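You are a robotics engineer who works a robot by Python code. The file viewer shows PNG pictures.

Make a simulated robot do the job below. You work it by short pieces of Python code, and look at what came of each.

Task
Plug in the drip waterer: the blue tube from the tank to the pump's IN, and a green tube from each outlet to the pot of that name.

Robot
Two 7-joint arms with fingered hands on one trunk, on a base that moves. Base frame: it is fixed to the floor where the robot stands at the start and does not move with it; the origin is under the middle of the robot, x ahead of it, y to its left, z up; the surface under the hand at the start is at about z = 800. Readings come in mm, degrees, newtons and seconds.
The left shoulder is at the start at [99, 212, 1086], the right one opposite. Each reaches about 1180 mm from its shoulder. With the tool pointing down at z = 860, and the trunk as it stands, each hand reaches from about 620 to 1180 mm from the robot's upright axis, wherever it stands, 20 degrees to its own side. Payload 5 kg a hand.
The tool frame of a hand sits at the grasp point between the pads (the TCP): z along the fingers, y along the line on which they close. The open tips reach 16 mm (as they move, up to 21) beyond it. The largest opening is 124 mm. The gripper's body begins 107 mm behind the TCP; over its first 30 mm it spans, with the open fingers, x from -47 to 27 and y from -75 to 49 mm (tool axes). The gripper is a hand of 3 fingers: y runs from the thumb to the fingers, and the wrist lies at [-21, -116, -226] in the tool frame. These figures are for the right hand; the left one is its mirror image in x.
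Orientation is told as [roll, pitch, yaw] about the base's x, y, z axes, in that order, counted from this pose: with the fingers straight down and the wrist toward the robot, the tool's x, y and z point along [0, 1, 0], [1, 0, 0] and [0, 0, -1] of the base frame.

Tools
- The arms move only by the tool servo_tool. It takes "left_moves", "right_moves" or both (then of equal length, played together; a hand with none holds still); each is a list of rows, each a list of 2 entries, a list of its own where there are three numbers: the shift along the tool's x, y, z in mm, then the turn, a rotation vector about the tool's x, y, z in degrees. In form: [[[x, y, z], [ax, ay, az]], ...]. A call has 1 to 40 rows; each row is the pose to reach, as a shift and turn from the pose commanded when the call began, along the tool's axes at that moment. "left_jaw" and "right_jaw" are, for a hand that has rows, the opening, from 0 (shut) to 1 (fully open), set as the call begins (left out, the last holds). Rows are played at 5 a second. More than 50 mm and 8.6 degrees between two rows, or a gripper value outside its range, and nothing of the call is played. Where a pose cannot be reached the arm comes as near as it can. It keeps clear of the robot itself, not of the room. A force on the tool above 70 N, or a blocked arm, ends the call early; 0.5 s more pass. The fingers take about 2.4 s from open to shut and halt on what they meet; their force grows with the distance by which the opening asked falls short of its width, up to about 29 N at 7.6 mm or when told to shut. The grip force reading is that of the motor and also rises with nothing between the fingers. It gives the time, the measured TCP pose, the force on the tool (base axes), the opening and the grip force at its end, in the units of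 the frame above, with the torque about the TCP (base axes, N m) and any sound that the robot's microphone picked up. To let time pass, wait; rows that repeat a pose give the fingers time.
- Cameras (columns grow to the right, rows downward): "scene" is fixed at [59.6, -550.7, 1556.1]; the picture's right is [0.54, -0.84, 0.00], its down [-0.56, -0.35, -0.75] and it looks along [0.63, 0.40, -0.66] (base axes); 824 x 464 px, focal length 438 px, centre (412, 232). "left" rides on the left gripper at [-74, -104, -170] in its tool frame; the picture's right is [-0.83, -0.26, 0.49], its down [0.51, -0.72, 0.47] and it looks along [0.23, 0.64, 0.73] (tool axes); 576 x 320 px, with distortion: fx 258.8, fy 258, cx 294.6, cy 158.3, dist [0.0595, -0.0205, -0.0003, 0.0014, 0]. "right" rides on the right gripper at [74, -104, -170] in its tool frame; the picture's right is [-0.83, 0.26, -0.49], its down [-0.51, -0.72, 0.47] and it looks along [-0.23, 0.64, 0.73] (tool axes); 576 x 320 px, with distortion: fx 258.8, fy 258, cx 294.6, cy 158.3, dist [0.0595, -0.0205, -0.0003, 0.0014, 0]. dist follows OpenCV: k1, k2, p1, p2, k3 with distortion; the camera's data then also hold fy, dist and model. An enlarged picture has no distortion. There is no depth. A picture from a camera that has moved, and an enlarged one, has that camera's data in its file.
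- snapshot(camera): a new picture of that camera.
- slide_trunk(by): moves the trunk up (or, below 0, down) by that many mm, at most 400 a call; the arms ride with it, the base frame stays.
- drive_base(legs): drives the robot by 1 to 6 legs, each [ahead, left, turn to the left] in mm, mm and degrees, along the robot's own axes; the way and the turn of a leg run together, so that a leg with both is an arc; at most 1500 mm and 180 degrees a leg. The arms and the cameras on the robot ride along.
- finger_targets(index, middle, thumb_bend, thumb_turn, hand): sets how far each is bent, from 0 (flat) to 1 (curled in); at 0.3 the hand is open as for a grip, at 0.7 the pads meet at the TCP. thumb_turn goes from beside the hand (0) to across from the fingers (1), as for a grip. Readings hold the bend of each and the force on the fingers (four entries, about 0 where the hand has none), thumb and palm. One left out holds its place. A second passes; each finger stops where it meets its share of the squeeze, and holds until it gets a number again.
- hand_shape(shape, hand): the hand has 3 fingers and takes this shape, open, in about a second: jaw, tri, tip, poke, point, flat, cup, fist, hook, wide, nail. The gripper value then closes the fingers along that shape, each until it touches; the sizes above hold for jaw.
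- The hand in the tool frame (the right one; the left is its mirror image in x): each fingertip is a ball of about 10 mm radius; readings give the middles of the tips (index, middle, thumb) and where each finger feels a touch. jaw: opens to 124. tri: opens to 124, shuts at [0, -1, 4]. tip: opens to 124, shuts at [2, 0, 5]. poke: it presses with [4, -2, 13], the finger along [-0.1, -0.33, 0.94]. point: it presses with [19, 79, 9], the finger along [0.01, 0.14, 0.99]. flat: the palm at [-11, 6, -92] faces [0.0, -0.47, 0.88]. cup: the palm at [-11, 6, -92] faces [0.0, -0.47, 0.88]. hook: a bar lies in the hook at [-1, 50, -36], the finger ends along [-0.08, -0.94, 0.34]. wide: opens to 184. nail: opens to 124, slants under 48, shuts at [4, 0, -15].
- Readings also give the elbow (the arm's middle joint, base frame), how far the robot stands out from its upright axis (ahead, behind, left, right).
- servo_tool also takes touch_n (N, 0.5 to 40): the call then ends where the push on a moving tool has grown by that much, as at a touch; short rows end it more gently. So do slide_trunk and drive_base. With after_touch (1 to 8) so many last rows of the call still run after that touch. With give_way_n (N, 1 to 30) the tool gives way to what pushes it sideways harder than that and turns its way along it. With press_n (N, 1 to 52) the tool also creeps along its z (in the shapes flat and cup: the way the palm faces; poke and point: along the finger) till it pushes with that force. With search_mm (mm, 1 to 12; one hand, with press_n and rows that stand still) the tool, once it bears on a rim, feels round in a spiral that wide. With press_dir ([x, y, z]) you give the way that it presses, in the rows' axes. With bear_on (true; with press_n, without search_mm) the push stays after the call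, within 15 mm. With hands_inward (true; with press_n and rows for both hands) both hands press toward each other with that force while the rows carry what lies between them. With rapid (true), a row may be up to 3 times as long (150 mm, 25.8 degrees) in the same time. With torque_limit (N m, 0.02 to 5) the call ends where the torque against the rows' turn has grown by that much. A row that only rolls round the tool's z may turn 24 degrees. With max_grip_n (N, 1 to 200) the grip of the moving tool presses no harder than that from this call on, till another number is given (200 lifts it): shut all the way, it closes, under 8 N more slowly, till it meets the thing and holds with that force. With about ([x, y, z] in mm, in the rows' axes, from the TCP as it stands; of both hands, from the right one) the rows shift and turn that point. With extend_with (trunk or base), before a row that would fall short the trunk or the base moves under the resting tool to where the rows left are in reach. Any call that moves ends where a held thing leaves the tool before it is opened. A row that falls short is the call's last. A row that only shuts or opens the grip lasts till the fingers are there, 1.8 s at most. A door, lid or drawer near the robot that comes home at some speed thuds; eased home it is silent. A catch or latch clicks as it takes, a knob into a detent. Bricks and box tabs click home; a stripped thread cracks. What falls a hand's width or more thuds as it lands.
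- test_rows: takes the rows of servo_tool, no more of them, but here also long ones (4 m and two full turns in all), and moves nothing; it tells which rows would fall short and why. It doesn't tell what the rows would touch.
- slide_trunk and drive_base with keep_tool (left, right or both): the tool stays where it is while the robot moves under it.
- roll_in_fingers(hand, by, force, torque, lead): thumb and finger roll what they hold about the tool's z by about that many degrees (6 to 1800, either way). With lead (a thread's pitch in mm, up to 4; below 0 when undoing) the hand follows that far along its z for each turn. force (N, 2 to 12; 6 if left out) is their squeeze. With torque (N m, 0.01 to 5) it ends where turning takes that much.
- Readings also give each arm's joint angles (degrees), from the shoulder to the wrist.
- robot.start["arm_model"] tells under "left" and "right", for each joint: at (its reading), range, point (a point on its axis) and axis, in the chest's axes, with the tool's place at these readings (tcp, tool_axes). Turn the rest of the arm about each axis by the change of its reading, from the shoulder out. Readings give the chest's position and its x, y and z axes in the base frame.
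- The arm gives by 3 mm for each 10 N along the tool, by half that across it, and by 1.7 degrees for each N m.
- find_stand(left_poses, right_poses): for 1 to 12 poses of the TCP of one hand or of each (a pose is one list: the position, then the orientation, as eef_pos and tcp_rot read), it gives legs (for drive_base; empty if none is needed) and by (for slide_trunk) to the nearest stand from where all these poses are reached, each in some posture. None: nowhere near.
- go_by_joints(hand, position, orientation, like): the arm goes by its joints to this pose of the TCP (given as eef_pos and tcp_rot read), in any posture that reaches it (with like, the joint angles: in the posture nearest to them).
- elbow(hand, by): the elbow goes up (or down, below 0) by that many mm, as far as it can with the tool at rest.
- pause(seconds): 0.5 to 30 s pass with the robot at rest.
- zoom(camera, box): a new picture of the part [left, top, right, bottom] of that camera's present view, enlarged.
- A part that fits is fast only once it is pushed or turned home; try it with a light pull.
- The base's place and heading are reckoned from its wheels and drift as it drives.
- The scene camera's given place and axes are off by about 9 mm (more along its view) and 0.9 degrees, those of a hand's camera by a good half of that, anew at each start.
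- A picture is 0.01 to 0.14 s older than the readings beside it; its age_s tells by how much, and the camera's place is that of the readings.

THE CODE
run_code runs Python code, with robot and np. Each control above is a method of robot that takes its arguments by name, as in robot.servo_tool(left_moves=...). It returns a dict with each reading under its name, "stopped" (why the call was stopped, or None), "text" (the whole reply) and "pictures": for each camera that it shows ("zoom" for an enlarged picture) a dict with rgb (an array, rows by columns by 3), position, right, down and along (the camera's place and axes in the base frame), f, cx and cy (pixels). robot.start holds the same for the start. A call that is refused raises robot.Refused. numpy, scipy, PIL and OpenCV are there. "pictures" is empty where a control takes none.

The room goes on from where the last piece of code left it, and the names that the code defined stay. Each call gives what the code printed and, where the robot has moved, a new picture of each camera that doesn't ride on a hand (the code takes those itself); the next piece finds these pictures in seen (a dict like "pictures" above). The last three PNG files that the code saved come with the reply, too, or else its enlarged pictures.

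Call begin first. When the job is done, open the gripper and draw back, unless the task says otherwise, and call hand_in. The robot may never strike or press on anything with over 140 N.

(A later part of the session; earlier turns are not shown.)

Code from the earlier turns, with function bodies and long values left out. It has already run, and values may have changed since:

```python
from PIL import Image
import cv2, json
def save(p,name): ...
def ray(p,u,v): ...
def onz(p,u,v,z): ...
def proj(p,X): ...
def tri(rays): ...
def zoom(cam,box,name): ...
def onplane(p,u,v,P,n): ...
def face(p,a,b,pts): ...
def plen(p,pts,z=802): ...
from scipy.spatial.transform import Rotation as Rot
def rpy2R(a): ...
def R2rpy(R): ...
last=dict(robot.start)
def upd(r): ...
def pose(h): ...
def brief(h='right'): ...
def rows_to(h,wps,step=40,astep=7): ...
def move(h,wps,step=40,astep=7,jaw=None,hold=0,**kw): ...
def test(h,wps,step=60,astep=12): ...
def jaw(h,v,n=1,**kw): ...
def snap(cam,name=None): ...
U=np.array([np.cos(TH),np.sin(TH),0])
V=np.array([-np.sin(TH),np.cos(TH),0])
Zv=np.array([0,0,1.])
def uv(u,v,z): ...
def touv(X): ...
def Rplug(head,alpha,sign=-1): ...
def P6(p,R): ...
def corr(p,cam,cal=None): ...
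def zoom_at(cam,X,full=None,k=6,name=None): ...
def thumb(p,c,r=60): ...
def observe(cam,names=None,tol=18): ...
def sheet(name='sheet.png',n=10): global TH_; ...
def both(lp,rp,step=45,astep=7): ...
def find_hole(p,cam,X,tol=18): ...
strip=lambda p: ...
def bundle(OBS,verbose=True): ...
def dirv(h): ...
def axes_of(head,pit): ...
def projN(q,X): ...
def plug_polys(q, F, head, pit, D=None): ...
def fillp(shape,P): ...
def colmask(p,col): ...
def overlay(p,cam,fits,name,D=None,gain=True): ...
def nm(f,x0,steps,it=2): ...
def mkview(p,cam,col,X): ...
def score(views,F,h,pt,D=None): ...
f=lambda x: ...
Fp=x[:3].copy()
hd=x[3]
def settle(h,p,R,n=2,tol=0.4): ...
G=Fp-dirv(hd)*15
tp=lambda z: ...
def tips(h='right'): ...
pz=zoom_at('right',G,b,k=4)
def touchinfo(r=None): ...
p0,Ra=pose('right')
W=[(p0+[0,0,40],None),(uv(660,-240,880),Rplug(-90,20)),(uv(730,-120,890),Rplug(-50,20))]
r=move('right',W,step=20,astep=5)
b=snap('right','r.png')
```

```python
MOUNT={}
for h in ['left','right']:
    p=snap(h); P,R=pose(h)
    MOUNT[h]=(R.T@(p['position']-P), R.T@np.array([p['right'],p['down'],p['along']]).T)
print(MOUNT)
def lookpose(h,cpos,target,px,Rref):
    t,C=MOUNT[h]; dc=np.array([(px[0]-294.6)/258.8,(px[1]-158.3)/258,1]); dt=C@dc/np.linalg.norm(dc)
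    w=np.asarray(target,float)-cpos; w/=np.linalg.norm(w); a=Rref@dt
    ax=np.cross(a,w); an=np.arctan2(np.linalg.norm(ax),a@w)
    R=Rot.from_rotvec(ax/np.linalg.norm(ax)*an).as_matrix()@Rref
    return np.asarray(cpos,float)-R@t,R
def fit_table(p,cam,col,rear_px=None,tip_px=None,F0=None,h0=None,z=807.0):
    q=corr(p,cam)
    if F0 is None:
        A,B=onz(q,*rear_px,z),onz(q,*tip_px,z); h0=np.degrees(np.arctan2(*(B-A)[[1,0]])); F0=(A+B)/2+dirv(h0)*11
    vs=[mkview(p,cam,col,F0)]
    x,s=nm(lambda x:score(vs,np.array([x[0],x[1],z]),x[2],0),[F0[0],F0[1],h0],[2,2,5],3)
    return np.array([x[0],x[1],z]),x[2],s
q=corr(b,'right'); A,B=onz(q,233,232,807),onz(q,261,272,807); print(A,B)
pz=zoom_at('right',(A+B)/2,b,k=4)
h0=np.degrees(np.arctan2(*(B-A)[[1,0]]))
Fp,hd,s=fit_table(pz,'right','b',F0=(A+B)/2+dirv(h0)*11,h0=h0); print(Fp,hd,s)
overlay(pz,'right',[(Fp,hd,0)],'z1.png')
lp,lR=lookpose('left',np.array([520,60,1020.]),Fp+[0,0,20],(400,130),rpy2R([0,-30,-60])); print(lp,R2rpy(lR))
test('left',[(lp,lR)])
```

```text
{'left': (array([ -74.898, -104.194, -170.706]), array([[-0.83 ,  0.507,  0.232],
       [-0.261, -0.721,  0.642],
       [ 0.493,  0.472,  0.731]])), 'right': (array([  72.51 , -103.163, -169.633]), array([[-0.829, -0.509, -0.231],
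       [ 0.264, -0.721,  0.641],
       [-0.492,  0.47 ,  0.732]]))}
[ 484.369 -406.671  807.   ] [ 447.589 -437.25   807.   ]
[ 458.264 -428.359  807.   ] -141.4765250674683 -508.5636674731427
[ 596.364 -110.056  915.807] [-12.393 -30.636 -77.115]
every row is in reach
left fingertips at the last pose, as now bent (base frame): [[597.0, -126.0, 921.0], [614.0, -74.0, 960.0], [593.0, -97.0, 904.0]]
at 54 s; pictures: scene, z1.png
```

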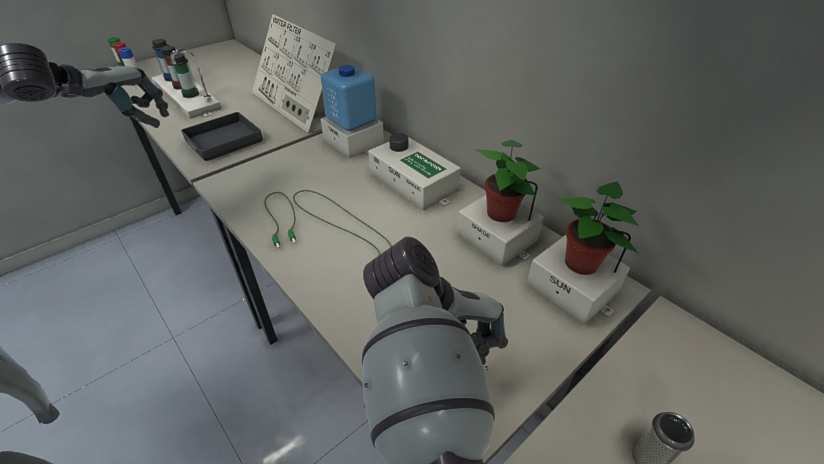

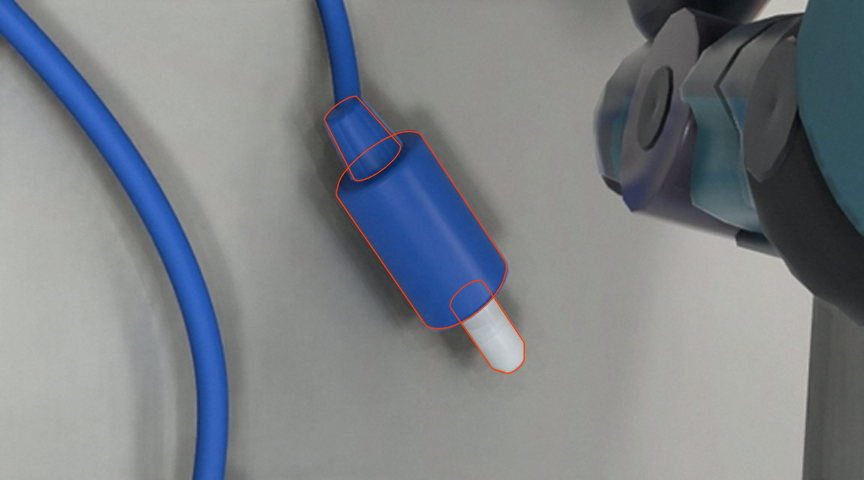

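```python
move('left',[(lp+[0,150,80],lR),(lp,lR)])
p0,Ra=pose('right')
move('right',[(p0+[0,0,15],None)])
upd(robot.hand_shape(shape='nail',hand='right')); jaw('right',0.21,3); touchinfo()
T=np.array(last['right_fingertips']); NP=(T[0]+T[2])/2; print(NP)
Rg=Rplug(hd,20); G=Fp-dirv(hd)*14
tp=lambda z:np.array([G[0],G[1],z])-Rg@NP
test('right',[(tp(850),Rg),(tp(810),Rg)])
move('right',[(tp(870),Rg),(tp(835),Rg)],step=25)
a=snap('left','l.png'); zoom_at('left',G+[0,0,40],a,k=5,name='z1.png')
b=snap('right'); pz=zoom_at('right',G,b,k=3); overlay(pz,'right',[(Fp,hd,0)],'z2.png');
```

```text
t 57.8 left [596.4, -108.7, 915.5] [-12.4, -30.5, -77.3] F [0.6, 0.0, 1.4] w 11.1 g 0.0 stop None
t 58.7 right [486.7, -419.4, 885.3] [-20.3, 0.5, -31.5] F [0.6, -0.1, -0.1] w 0.0 g 29.7 stop None
t 62.7 right [486.7, -419.4, 885.1] [-20.2, 0.5, -31.6] F [0.0, 0.0, 0.0] w 25.8 g 0.1 stop None
[] [0.1, 0.1, 0.0, 0.0, 0.0, 0.0] [[5.5, 23.4, -15.7], [-13.0, -4.3, -56.7], [3.3, -23.3, -17.5]]
[  4.4    0.05 -16.6 ]
every row is in reach
right fingertips at the last pose, as now bent (base frame): [[485.0, -439.0, 808.0], [466.0, -419.0, 853.0], [455.0, -403.0, 810.0]]
t 64.1 right [463.2, -426.2, 819.7] [-20.0, -0.2, -51.5] F [1.1, 1.1, 0.2] w 25.7 g 0.1 stop None
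at 64 s; pictures: scene, l.png, z1.png, z2.png
```

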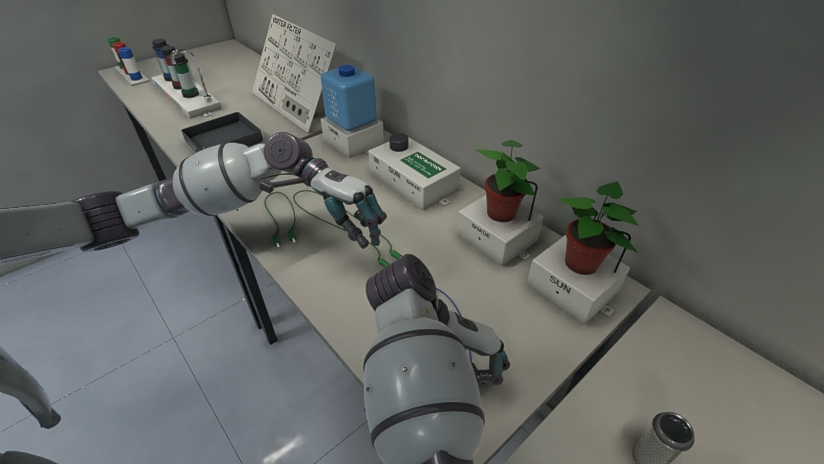

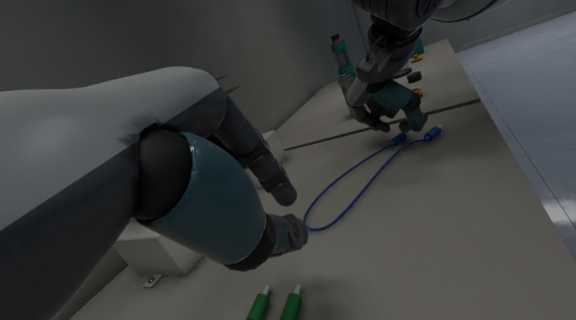

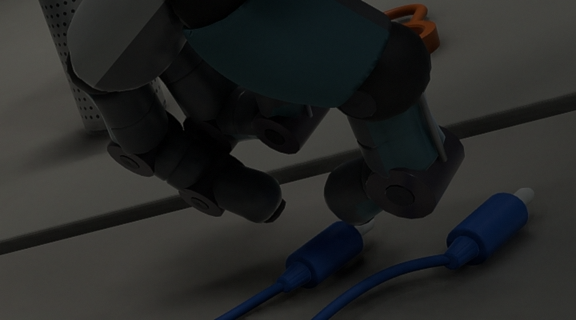

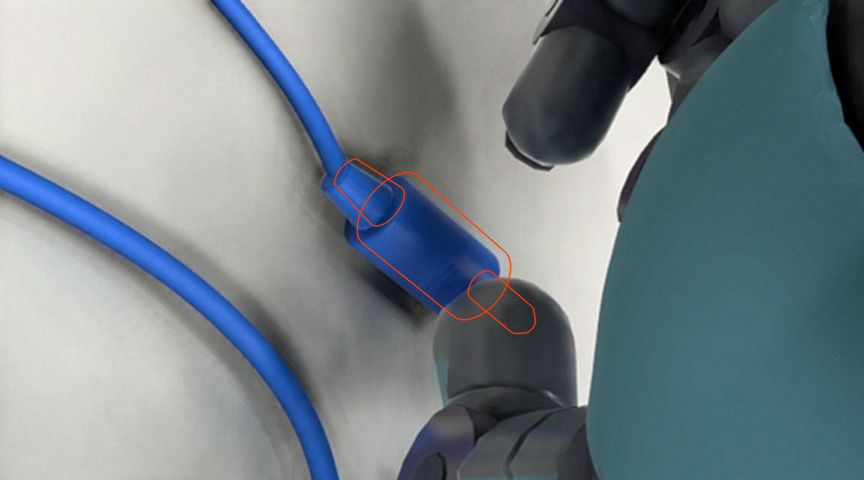

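```python
Fp,hd,s=fit_table(pz,'right','b',F0=Fp+[1,2,0],h0=hd); print(Fp,hd,s)
Rg=Rplug(hd,20); G=Fp-dirv(hd)*14
move('right',[(tp(818),Rg)],step=8)
p0,Ra=pose('right')
r=move('right',[(p0+[0,0,-12],None)],step=1.5,touch_n=2.5); touchinfo(); print(tips())
def bright(p,name,k=1.5):
    im=np.asarray(p['rgb']).astype(np.float32); im=255*np.clip(im/np.percentile(im,99.5),0,1)**0.7
    im=cv2.resize(im.astype(np.uint8),None,fx=k,fy=k,interpolation=cv2.INTER_CUBIC)
    if name: Image.fromarray(im).save(name)
    return im
bright(zoom_at('left',G+[0,0,15],k=7),'z1.png')
b=snap('right'); pz=zoom_at('right',G,b,k=3); overlay(pz,'right',[(Fp,hd,0)],'z2.png');
```

```text
[ 460.028 -424.014  807.   ] -142.28352578642523 -399.83374266703294
t 65.2 right [463.6, -422.2, 804.9] [-20.0, -0.2, -52.0] F [-0.2, 0.3, 0.5] w 25.7 g 0.1 stop None
t 67.0 right [463.5, -422.4, 798.3] [-20.0, -0.2, -52.0] F [0.7, 0.1, 0.0] w 27.1 g 0.1 stop stopped in row 6 (right hand): the force on the tool changed by as much as was asked; the commanded pose now lies on the row's line, as far along as the tool got
[] [0.1, 0.0, 0.1, 0.0, 0.1, 0.1] [[5.3, 22.6, -15.3], [-13.0, -4.3, -56.7], [3.3, -23.3, -17.5]]
[[ 485.435 -433.886  810.943]
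 [ 466.384 -414.434  856.011]
 [ 456.282 -398.403  813.535]]
at 67 s; pictures: scene, z1.png, z2.png
```

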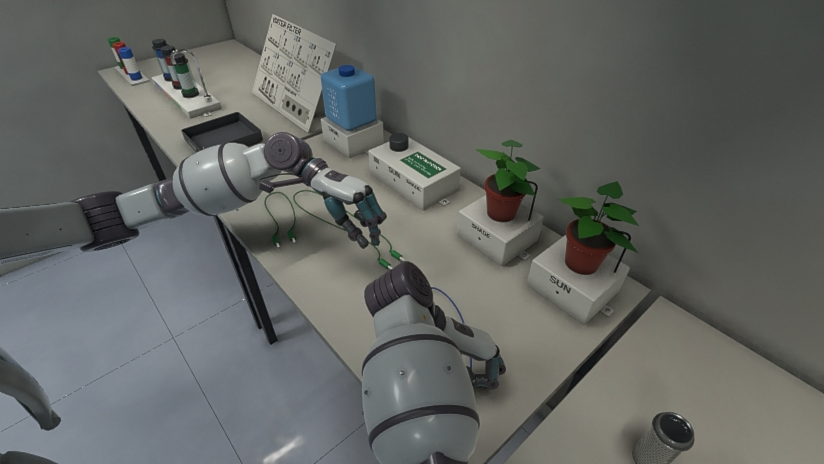

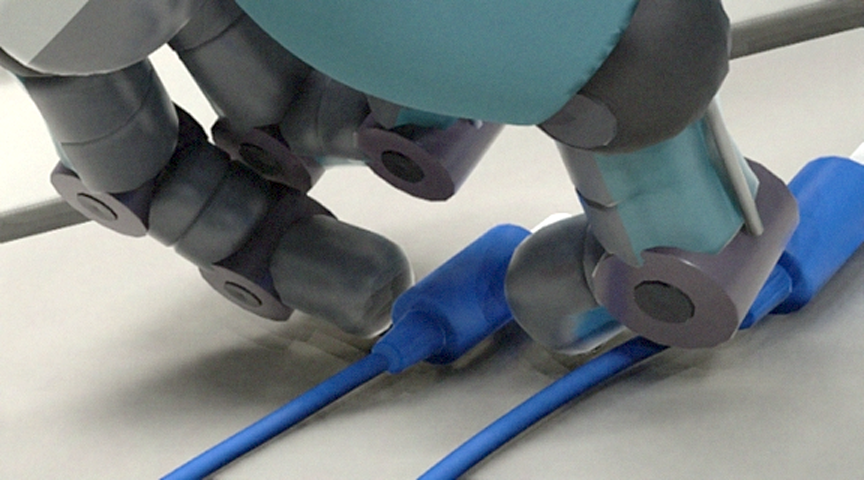

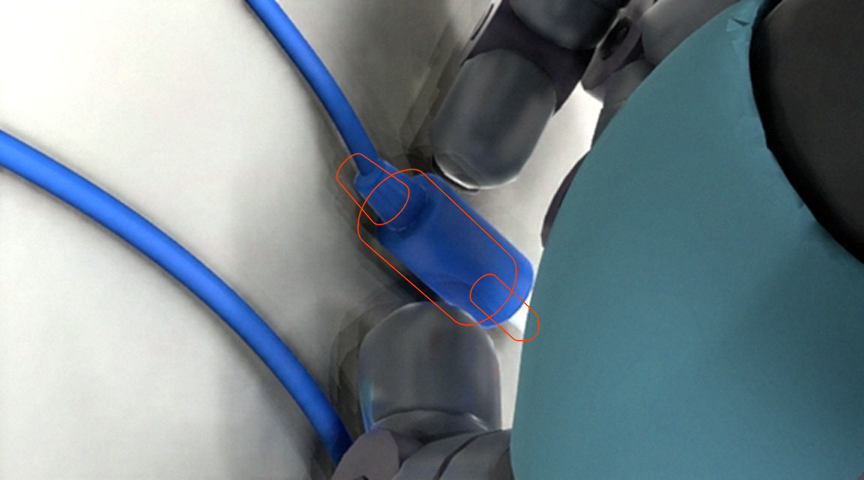

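```python
p0,Ra=pose('right'); dn=(Ra.T@-Zv).tolist()
r=jaw('right',0.21,5,press_n=3,press_dir=dn); print(tips()); touchinfo()
r=jaw('right',0.0,8,press_n=3,press_dir=dn,max_grip_n=5); print(tips()); touchinfo()
bright(zoom_at('left',G+[0,0,15],k=7),'z1.png')
bright(zoom_at('right',G,k=3),'z2.png');
```

```text
t 68.2 right [463.9, -422.5, 798.1] [-19.9, -0.3, -52.0] F [0.7, -0.5, 4.7] w 26.3 g 0.1 stop None
[[ 484.809 -435.013  810.996]
 [ 466.642 -414.517  855.816]
 [ 456.645 -398.499  813.31 ]]
['right_touch: [[9.1, 17.2, -5.4], -, -]'] [3.6, 0.0, 0.1, 0.0, 0.1, 0.0] [[3.9, 22.8, -15.0], [-13.0, -4.3, -56.7], [3.3, -23.3, -17.5]]
t 71.2 right [463.1, -422.1, 798.6] [-19.9, -0.2, -52.0] F [-0.1, 0.0, 2.6] w 7.9 g 5.2 stop None
[[ 478.636 -425.012  810.173]
 [ 469.903 -411.404  867.43 ]
 [ 459.205 -403.758  813.325]]
['right_touch: [[5.6, 4.9, -9.2], -, [2.9, -9.5, -12.9]]'] [6.5, 0.1, 0.0, 0.0, 5.8, 0.0] [[5.9, 11.9, -14.4], [-12.2, -4.0, -68.8], [2.7, -16.8, -16.7]]
at 71 s; pictures: scene, z1.png, z2.png
```

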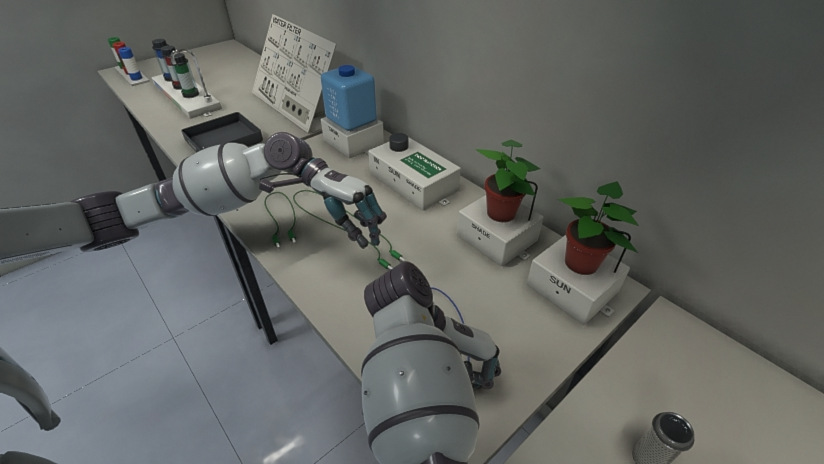

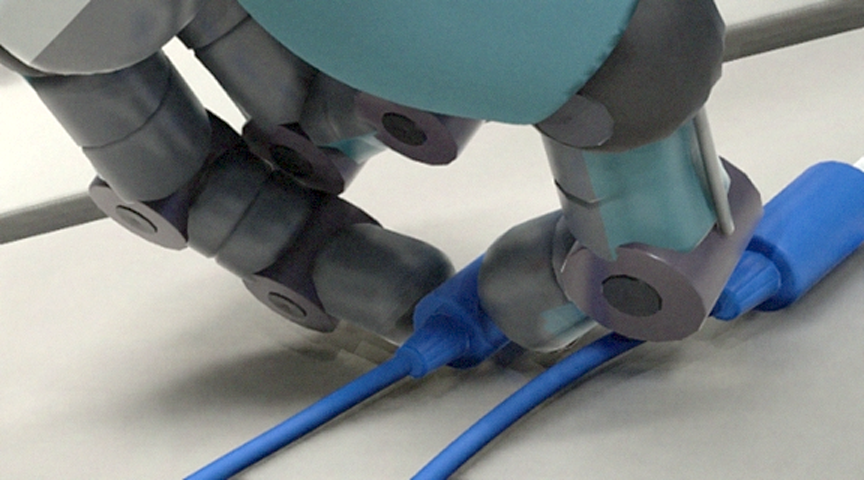

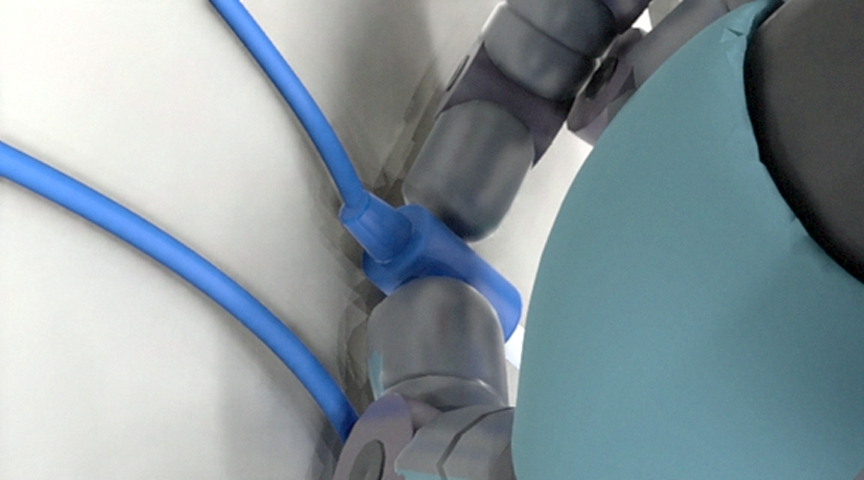

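```python
p0,Ra=pose('right')
r=move('right',[(p0+[0,0,8],None)],step=8,hold=3); touchinfo()
for g in [10,20]:
    r=jaw('right',0.0,6,max_grip_n=g); touchinfo()
bright(zoom_at('left',G+[0,0,15],k=7),'z1.png')
bright(zoom_at('right',G,k=3),'z2.png');
```

```text
t 72.1 right [463.5, -423.5, 805.9] [-20.0, -0.2, -52.0] F [0.3, -0.6, 0.1] w 7.7 g 3.1 stop None
['right_touch: [[5.0, 4.8, -11.7], -, [4.1, -9.0, -13.0]]'] [3.4, 0.0, 0.0, 0.0, 3.2, 0.0] [[5.4, 13.0, -13.7], [-12.2, -3.8, -66.3], [2.1, -16.4, -16.0]]
t 73.4 right [463.5, -423.5, 806.0] [-20.0, -0.2, -52.0] F [-0.5, -0.1, 0.5] w 6.3 g 4.3 stop None
['right_touch: [[3.9, 4.9, -10.0], -, [3.1, -8.8, -10.8]]'] [4.9, 0.1, 0.0, 0.0, 4.7, 0.1] [[5.4, 13.0, -13.7], [-12.0, -3.7, -67.8], [2.4, -17.0, -16.1]]
t 74.7 right [463.5, -423.5, 806.0] [-20.0, -0.2, -52.0] F [1.0, -0.4, 0.5] w 6.3 g 8.4 stop None
['right_touch: [[2.3, 5.2, -8.9], -, [0.9, -8.9, -9.4]]'] [9.1, 0.0, 0.1, 0.0, 8.8, 0.0] [[6.4, 11.5, -14.0], [-11.4, -3.2, -70.4], [2.4, -17.0, -16.1]]
at 75 s; pictures: scene, z1.png, z2.png
```

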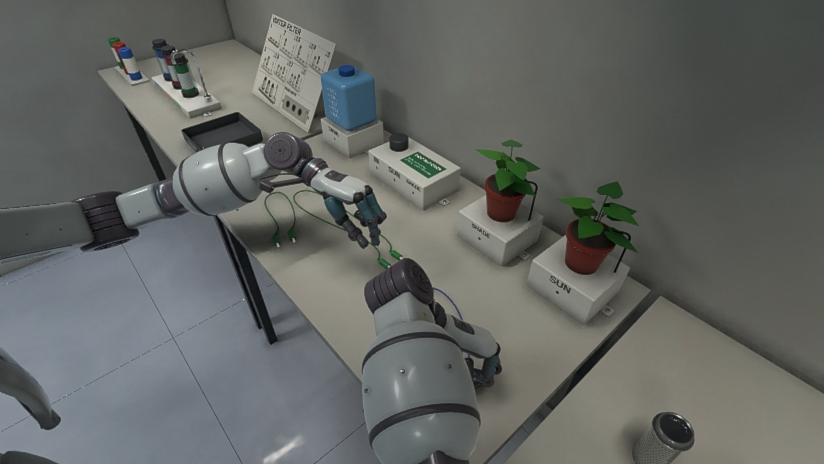

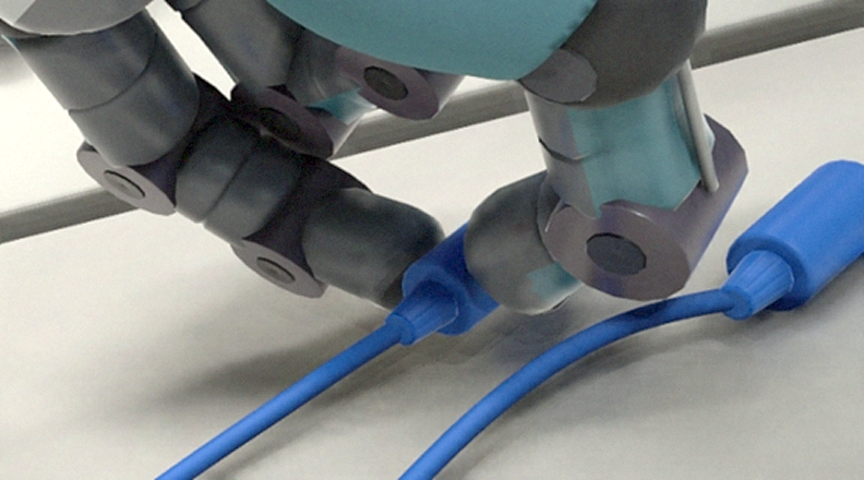

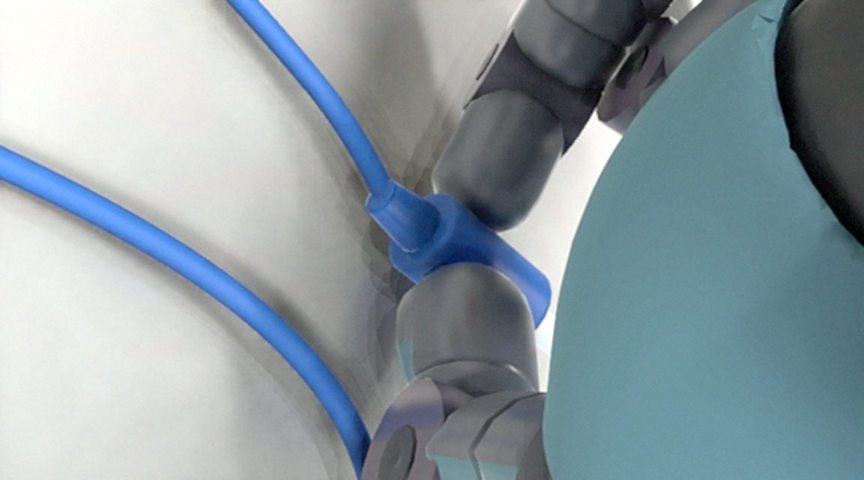

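```python
for i in range(4):
    r=upd(robot.pause(seconds=2)); touchinfo(); print(last['right_width'],last['right_gripper_force'])
bright(zoom_at('left',G+[0,0,15],k=7),'z1.png')
bright(zoom_at('right',G,k=3),'z2.png');
```

```text
['right_touch: [[2.1, 4.5, -8.8], -, [0.4, -8.9, -9.9]]'] [9.1, 0.1, 0.1, 0.1, 8.8, 0.0] [[6.4, 11.5, -14.0], [-11.4, -3.2, -70.4], [2.4, -17.0, -16.1]]
6.3 8.9
['right_touch: [[1.8, 4.7, -9.3], -, [1.0, -9.6, -10.4]]'] [9.2, 0.0, 0.0, 0.0, 8.9, 0.0] [[6.4, 11.5, -14.0], [-11.4, -3.2, -70.4], [2.4, -17.0, -16.1]]
6.3 8.8
['right_touch: [[2.3, 4.5, -9.1], -, [1.4, -8.9, -9.7]]'] [9.1, 0.0, 0.1, 0.0, 8.8, 0.0] [[6.4, 11.5, -14.0], [-11.4, -3.2, -70.4], [2.4, -17.0, -16.1]]
6.3 8.9
['right_touch: [[1.5, 5.3, -8.9], -, [0.6, -8.6, -9.3]]'] [9.1, 0.0, 0.0, 0.1, 8.9, 0.1] [[6.4, 11.5, -14.0], [-11.4, -3.2, -70.4], [2.4, -17.0, -16.1]]
6.3 8.9
at 83 s; pictures: scene, z1.png, z2.png
```

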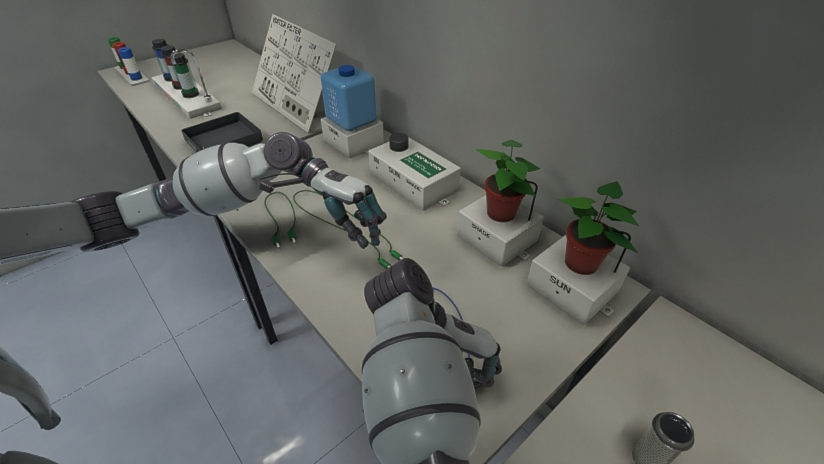

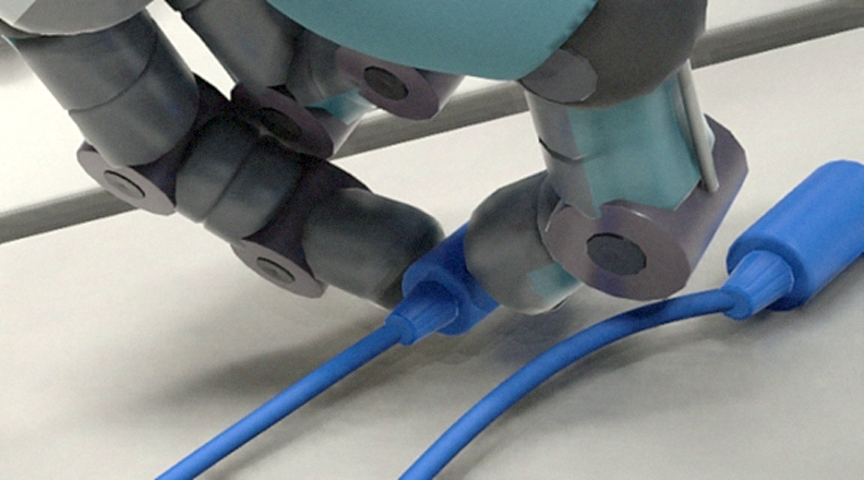

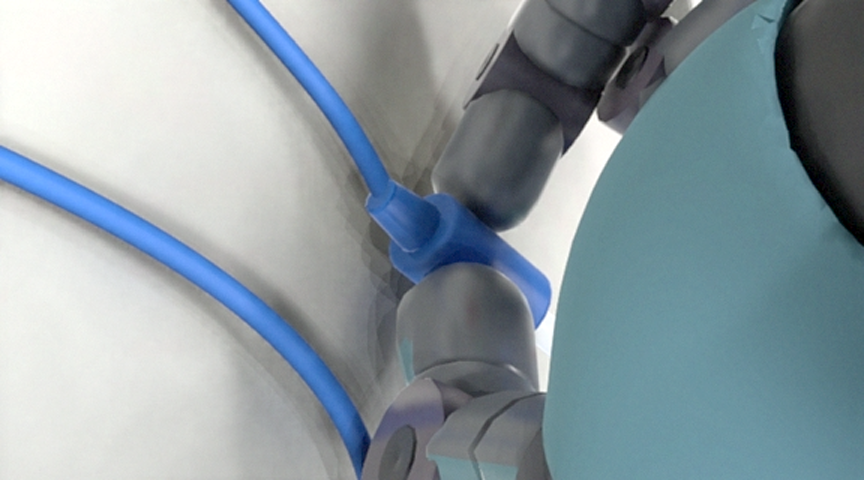

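```python
p0,Ra=pose('right')
W=[(p0+[0,0,20],None),(uv(640,-260,835),Rplug(-90,20))]
r=move('right',W,step=12,astep=4); touchinfo(r)
def pinch(): 
    P,R=pose('right'); return P+R@np.array([2,-2,-8.])
bright(zoom_at('left',pinch(),k=7),'z1.png')
bright(zoom_at('right',pinch(),k=3),'z2.png');
```

```text
t 86.5 right [542.9, -427.2, 835.8] [-19.7, 0.0, 0.0] F [0.2, -0.3, -0.8] w 6.0 g 8.6 stop None
['right_touch: [[3.2, 4.6, -8.9], -, [3.2, -8.6, -11.0]]'] [8.9, 0.0, 0.0, 0.0, 9.0, 0.0] [[6.4, 11.5, -14.0], [-12.2, -2.4, -71.2], [2.4, -17.0, -16.1]]
at 87 s; pictures: scene, z1.png, z2.png
```

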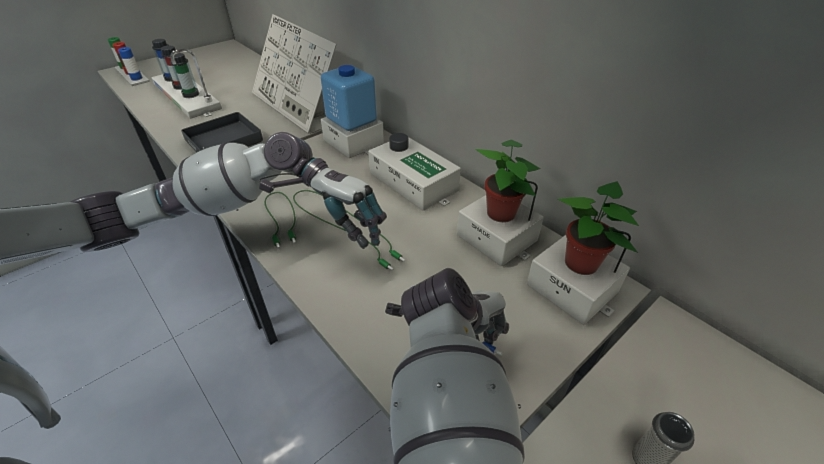

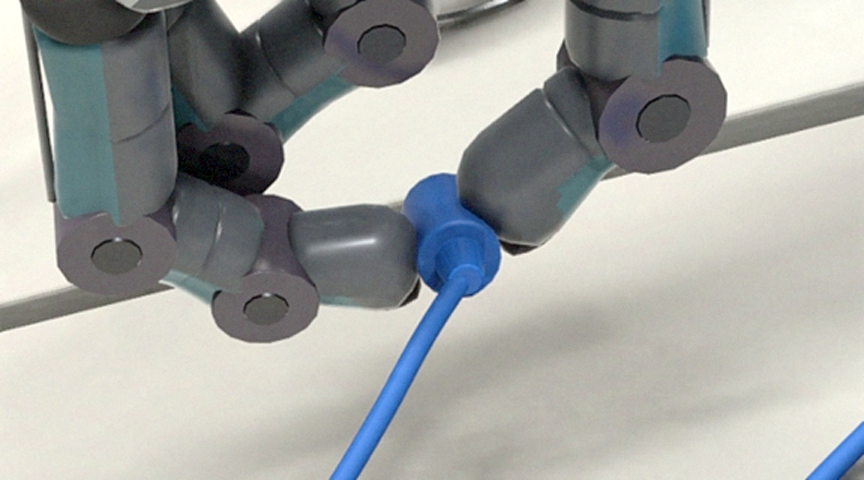

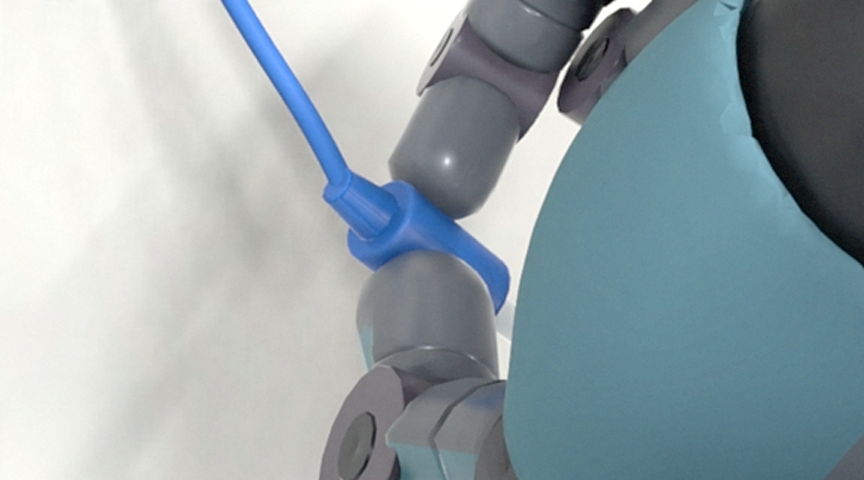

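```python
lp,lR=lookpose('left',uv(380,380,1150),uv(720,50,810),(420,140),rpy2R([0,-20,-50])); print(touv(lp),R2rpy(lR))
test('left',[(lp,lR)])
move('left',[(lp,lR)])
W=[(uv(730,-190,845),Rplug(-40,20)),(uv(770,-60,845),Rplug(-25,20)),(uv(775,40,845),Rplug(-25,20))]
test('right',W)
```

```text
[ 558.186  360.441 1033.924] [  1.083 -22.651 -48.297]
every row is in reach
left fingertips at the last pose, as now bent (base frame): [[645.0, 175.0, 1036.0], [628.0, 217.0, 1086.0], [626.0, 200.0, 1024.0]]
t 88.8 left [635.7, 190.2, 1036.3] [0.9, -22.9, -48.0] F [0.7, 0.2, 0.1] w 11.1 g 0.1 stop None
every row is in reach
right fingertips at the last pose, as now bent (base frame): [[751.0, -163.0, 854.0], [743.0, -175.0, 913.0], [741.0, -190.0, 857.0]]
at 89 s; pictures: scene
```

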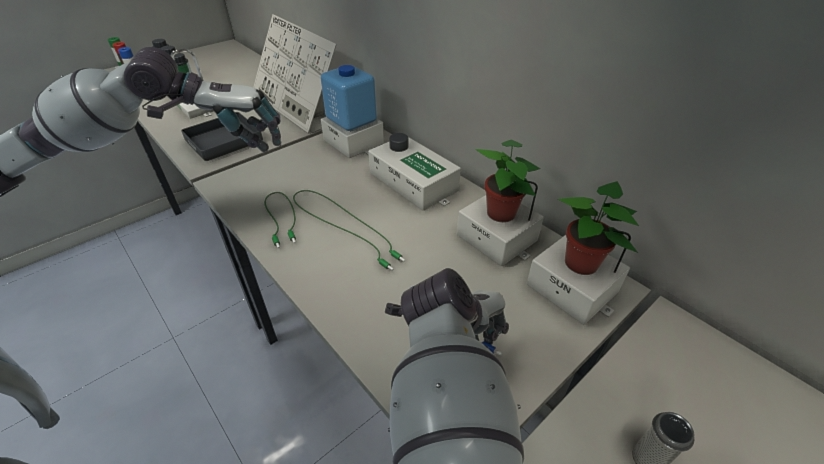

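```python
r=move('right',W,step=16,astep=4); touchinfo(r)
a=snap('left'); bright(a,'l.png'); bright(snap('right'),'r.png');
print(last['right_joint angles'],touv(np.array(last['right_elbow'])))
```

```text
t 95.2 right [753.6, -177.4, 842.7] [-19.9, 0.2, 64.8] F [-0.5, 0.2, 0.0] w 6.0 g 8.5 stop None
['right_touch: [[2.2, 4.4, -8.2], -, [3.4, -9.2, -11.4]]'] [9.2, 0.1, 0.0, 0.0, 9.8, 0.0] [[6.4, 11.5, -14.0], [-12.2, -2.4, -71.2], [2.4, -17.0, -16.1]]
[88.3, 43.8, -51.8, 84.9, 72.4, -60.2, -42.0] [ 381.689 -365.005  995.6  ]
at 95 s; pictures: scene, l.png, r.png
```

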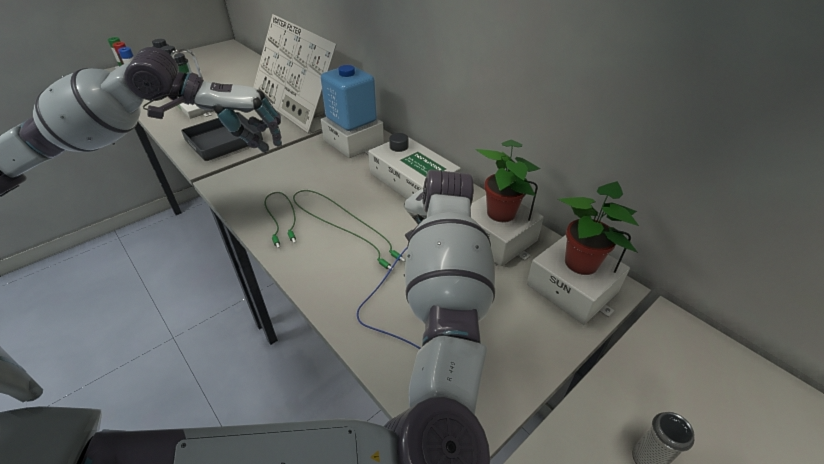

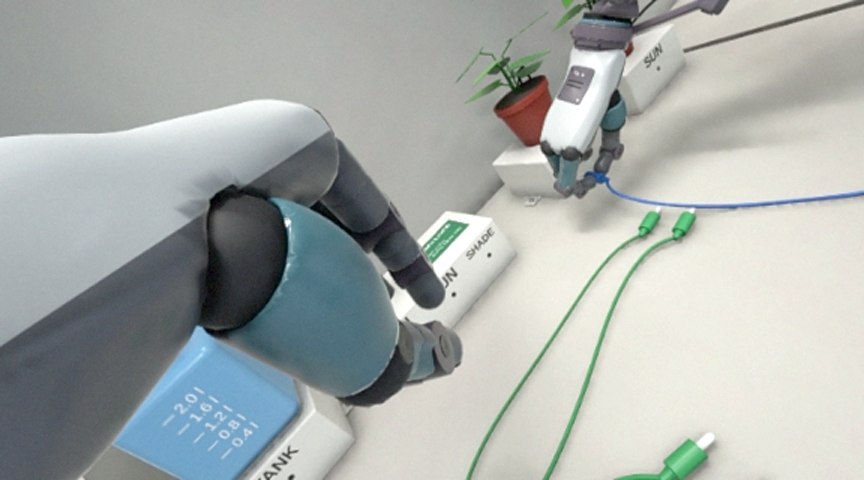

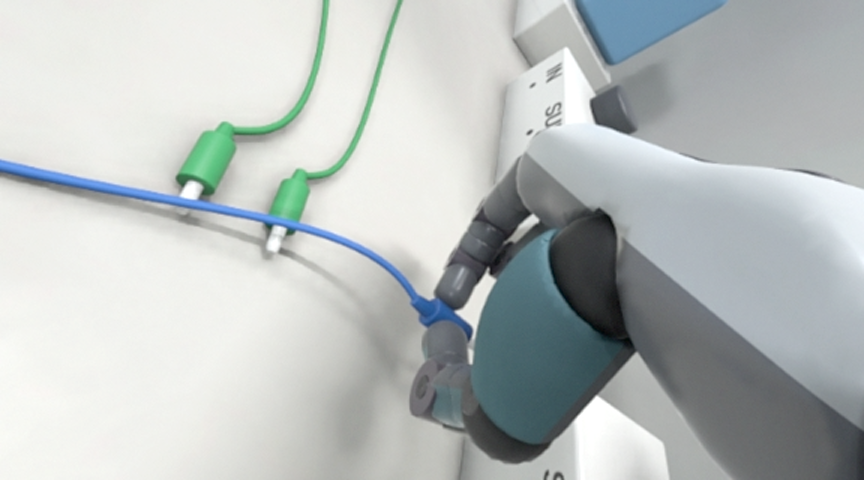

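```python
W=[(uv(750,10,950),Rplug(-30,30)),(uv(760,-40,1150),Rplug(-30,50)),(uv(770,-60,1270),Rplug(-30,60))]
t=test('right',W)
if 'every row' in t['text']:
    r=move('right',W,step=18,astep=4); touchinfo(r)
    a=snap('left'); bright(a,'l.png'); bright(snap('right'),'r.png');
```

```text
every row is in reach
right fingertips at the last pose, as now bent (base frame): [[717.0, -254.0, 1272.0], [675.0, -247.0, 1316.0], [703.0, -278.0, 1276.0]]
t 100.8 right [723.8, -272.1, 1271.0] [-60.0, -0.1, 60.3] F [0.6, 0.0, -0.7] w 6.0 g 9.0 stop None
['right_touch: [[2.2, 4.6, -8.3], -, [1.9, -9.3, -9.8]]'] [9.1, 0.1, 0.0, 0.0, 9.4, 0.1] [[6.4, 11.5, -14.0], [-12.2, -2.4, -71.2], [2.9, -15.9, -16.1]]
at 102 s; pictures: scene, l.png, r.png
```

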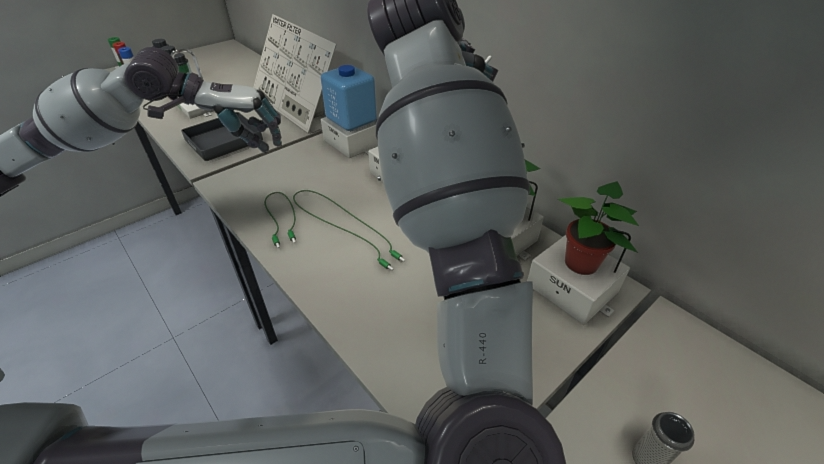

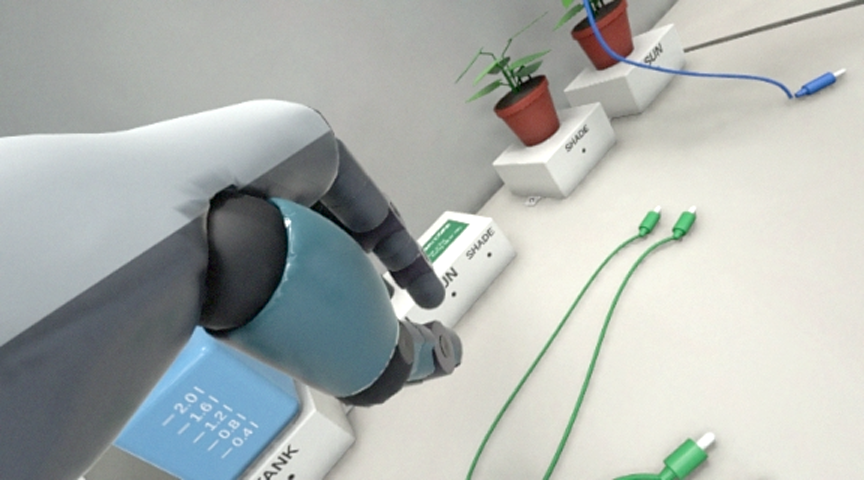

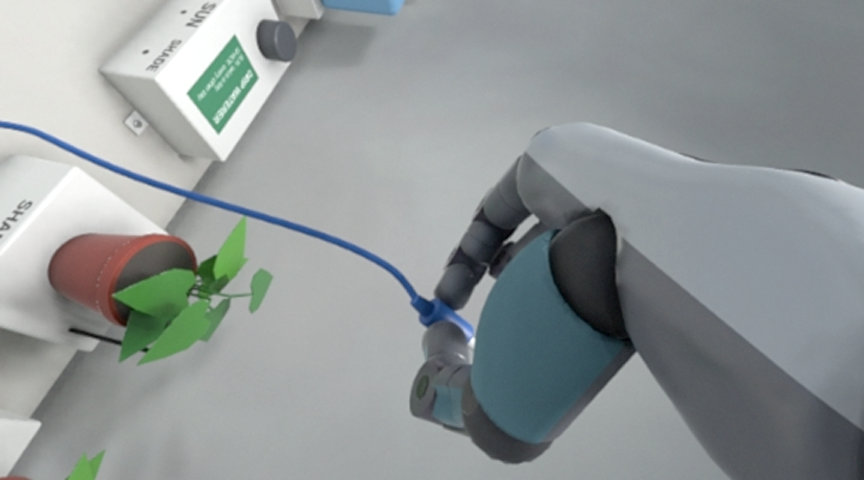

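```python
q=corr(a,'left'); print(touv(onz(q,820/1.5,82/1.5,807)))
W=[(uv(780,-60,1350),Rplug(-30,65))]
t=test('right',W)
if 'every row' in t['text']:
    r=move('right',W,step=12,astep=4); touchinfo(r)
    a=snap('left'); bright(a,'l.png');
```

```text
[ 619.4   -183.471  807.   ]
every row is in reach
right fingertips at the last pose, as now bent (base frame): [[726.0, -257.0, 1350.0], [680.0, -248.0, 1390.0], [711.0, -281.0, 1353.0]]
t 103.4 right [733.6, -275.7, 1349.3] [-65.0, 0.2, 59.8] F [0.1, 0.2, -0.4] w 6.0 g 8.8 stop None
['right_touch: [[1.9, 5.2, -8.3], -, [1.3, -9.1, -11.5]]'] [9.1, 0.0, 0.0, 0.0, 9.3, 0.0] [[6.4, 11.5, -14.0], [-12.2, -2.4, -71.2], [2.9, -15.9, -16.1]]
at 104 s; pictures: scene, l.png
```

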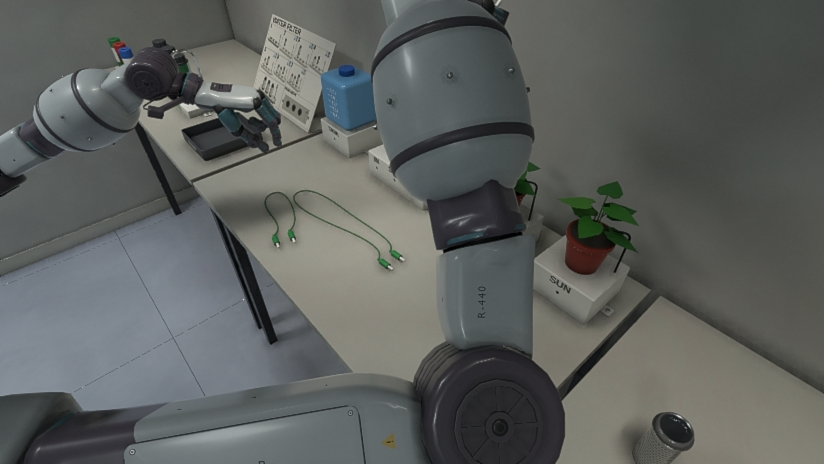

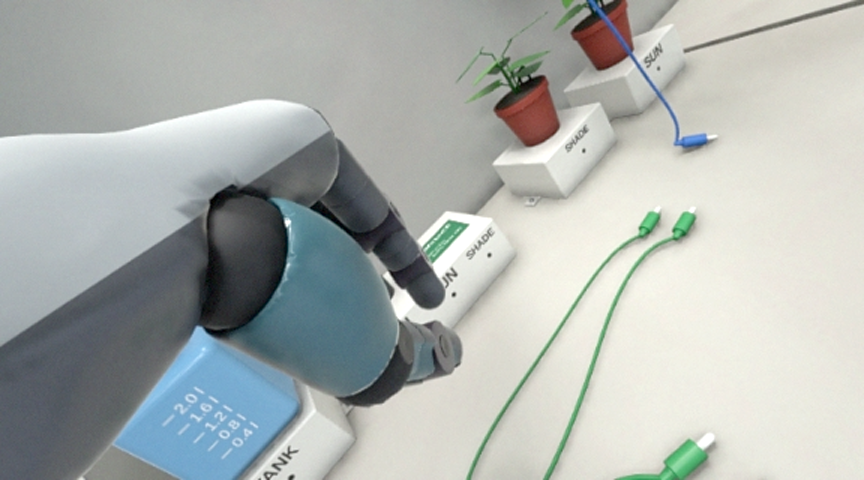

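```python
q=corr(a,'left'); print(touv(onz(q,695/1.5,141/1.5,807)))
r=move('right',[(uv(800,-40,1345),Rplug(-25,65))],step=10,astep=4)
def drive_uv(du,dv,**kw):
    w=U*du+V*dv; h=np.radians(last['robot x, y, heading'][2])
    r=upd(robot.drive_base(legs=[[float(w[0]*np.cos(h)+w[1]*np.sin(h)),float(-w[0]*np.sin(h)+w[1]*np.cos(h)),0]],**kw))
    x,y,hh=last['robot x, y, heading']; print('base',touv(np.array([x,y,0]))[:2],hh,last['stopped']); return r
r=drive_uv(0,180); touchinfo(r)
a=snap('left'); bright(a,'l.png');
```

```text
[712.92  -86.779 807.   ]
t 105.9 right [755.7, -260.5, 1344.7] [-64.9, 0.0, 64.9] F [-0.1, -0.4, 0.2] w 6.0 g 9.1 stop None
base [-153.299  210.801] 0.1 None
['right_touch: [[3.2, 5.1, -8.6], -, [3.0, -8.9, -11.1]]'] [8.4, 0.0, 0.1, 0.1, 8.6, 0.1] [[6.4, 11.5, -14.0], [-12.2, -2.4, -71.2], [3.7, -15.5, -16.2]]
at 109 s; pictures: scene, l.png
```

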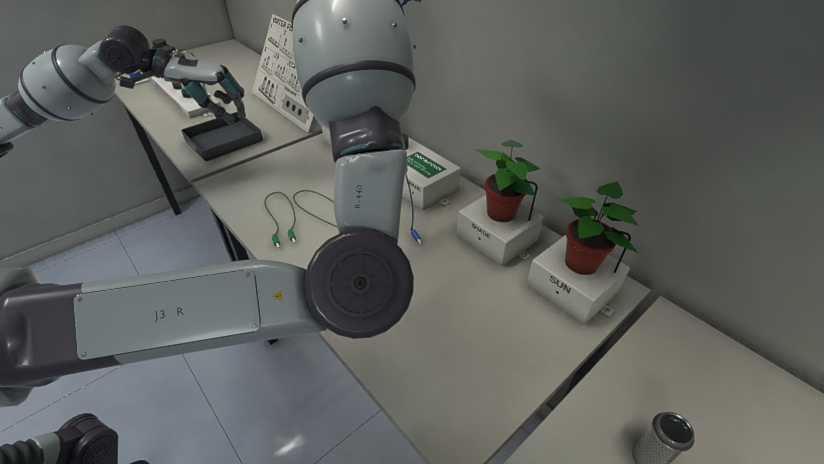

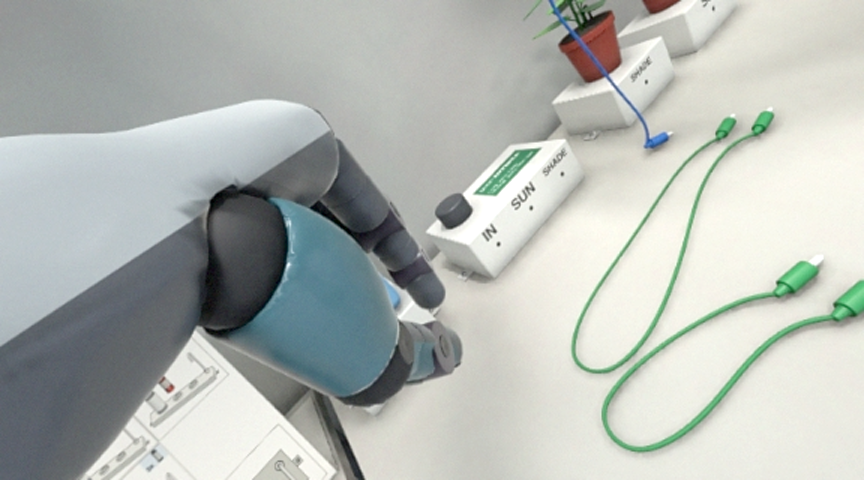

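```python
q=corr(a,'left'); print(touv(onz(q,657/1.5,141/1.5,807)))
W=[(uv(780,280,1230),Rplug(-25,50))]
t=test('right',W)
if 'every row' in t['text']:
    r=move('right',W,step=16,astep=4); touchinfo(r)
    r=drive_uv(80,250,keep_tool='right'); touchinfo(r); brief('right'); brief('left')
    a=snap('left'); bright(a,'l.png');
```

```text
[770.808  87.245 807.   ]
every row is in reach
right fingertips at the last pose, as now bent (base frame): [[818.0, 66.0, 1234.0], [782.0, 66.0, 1285.0], [806.0, 41.0, 1237.0]]
t 112.9 right [826.3, 48.3, 1229.3] [-50.2, 0.0, 64.8] F [-0.1, 0.2, 0.1] w 6.0 g 9.2 stop None
['right_touch: [[2.6, 4.7, -8.9], -, [3.0, -9.5, -10.5]]'] [8.7, 0.1, 0.0, 0.1, 8.8, 0.1] [[6.4, 11.5, -14.0], [-12.2, -2.4, -71.2], [3.3, -15.9, -16.4]]
base [-71.843 461.272] 0.3 None
['right_touch: [[3.0, 4.8, -9.1], -, [2.9, -8.6, -11.2]]'] [8.5, 0.1, 0.0, 0.0, 8.8, 0.0] [[6.4, 11.5, -14.0], [-12.2, -2.4, -71.2], [3.3, -15.9, -16.4]]
t 118.6 right [826.0, 50.7, 1230.1] [-50.2, 0.0, 64.8] F [0.8, -0.3, -1.1] w 6.0 g 9.3 stop None
t 118.6 left [833.2, 585.1, 1034.3] [0.8, -22.7, -48.0] F [-0.5, -0.2, 0.5] w 11.1 g 0.1 stop None
at 119 s; pictures: scene, l.png
```

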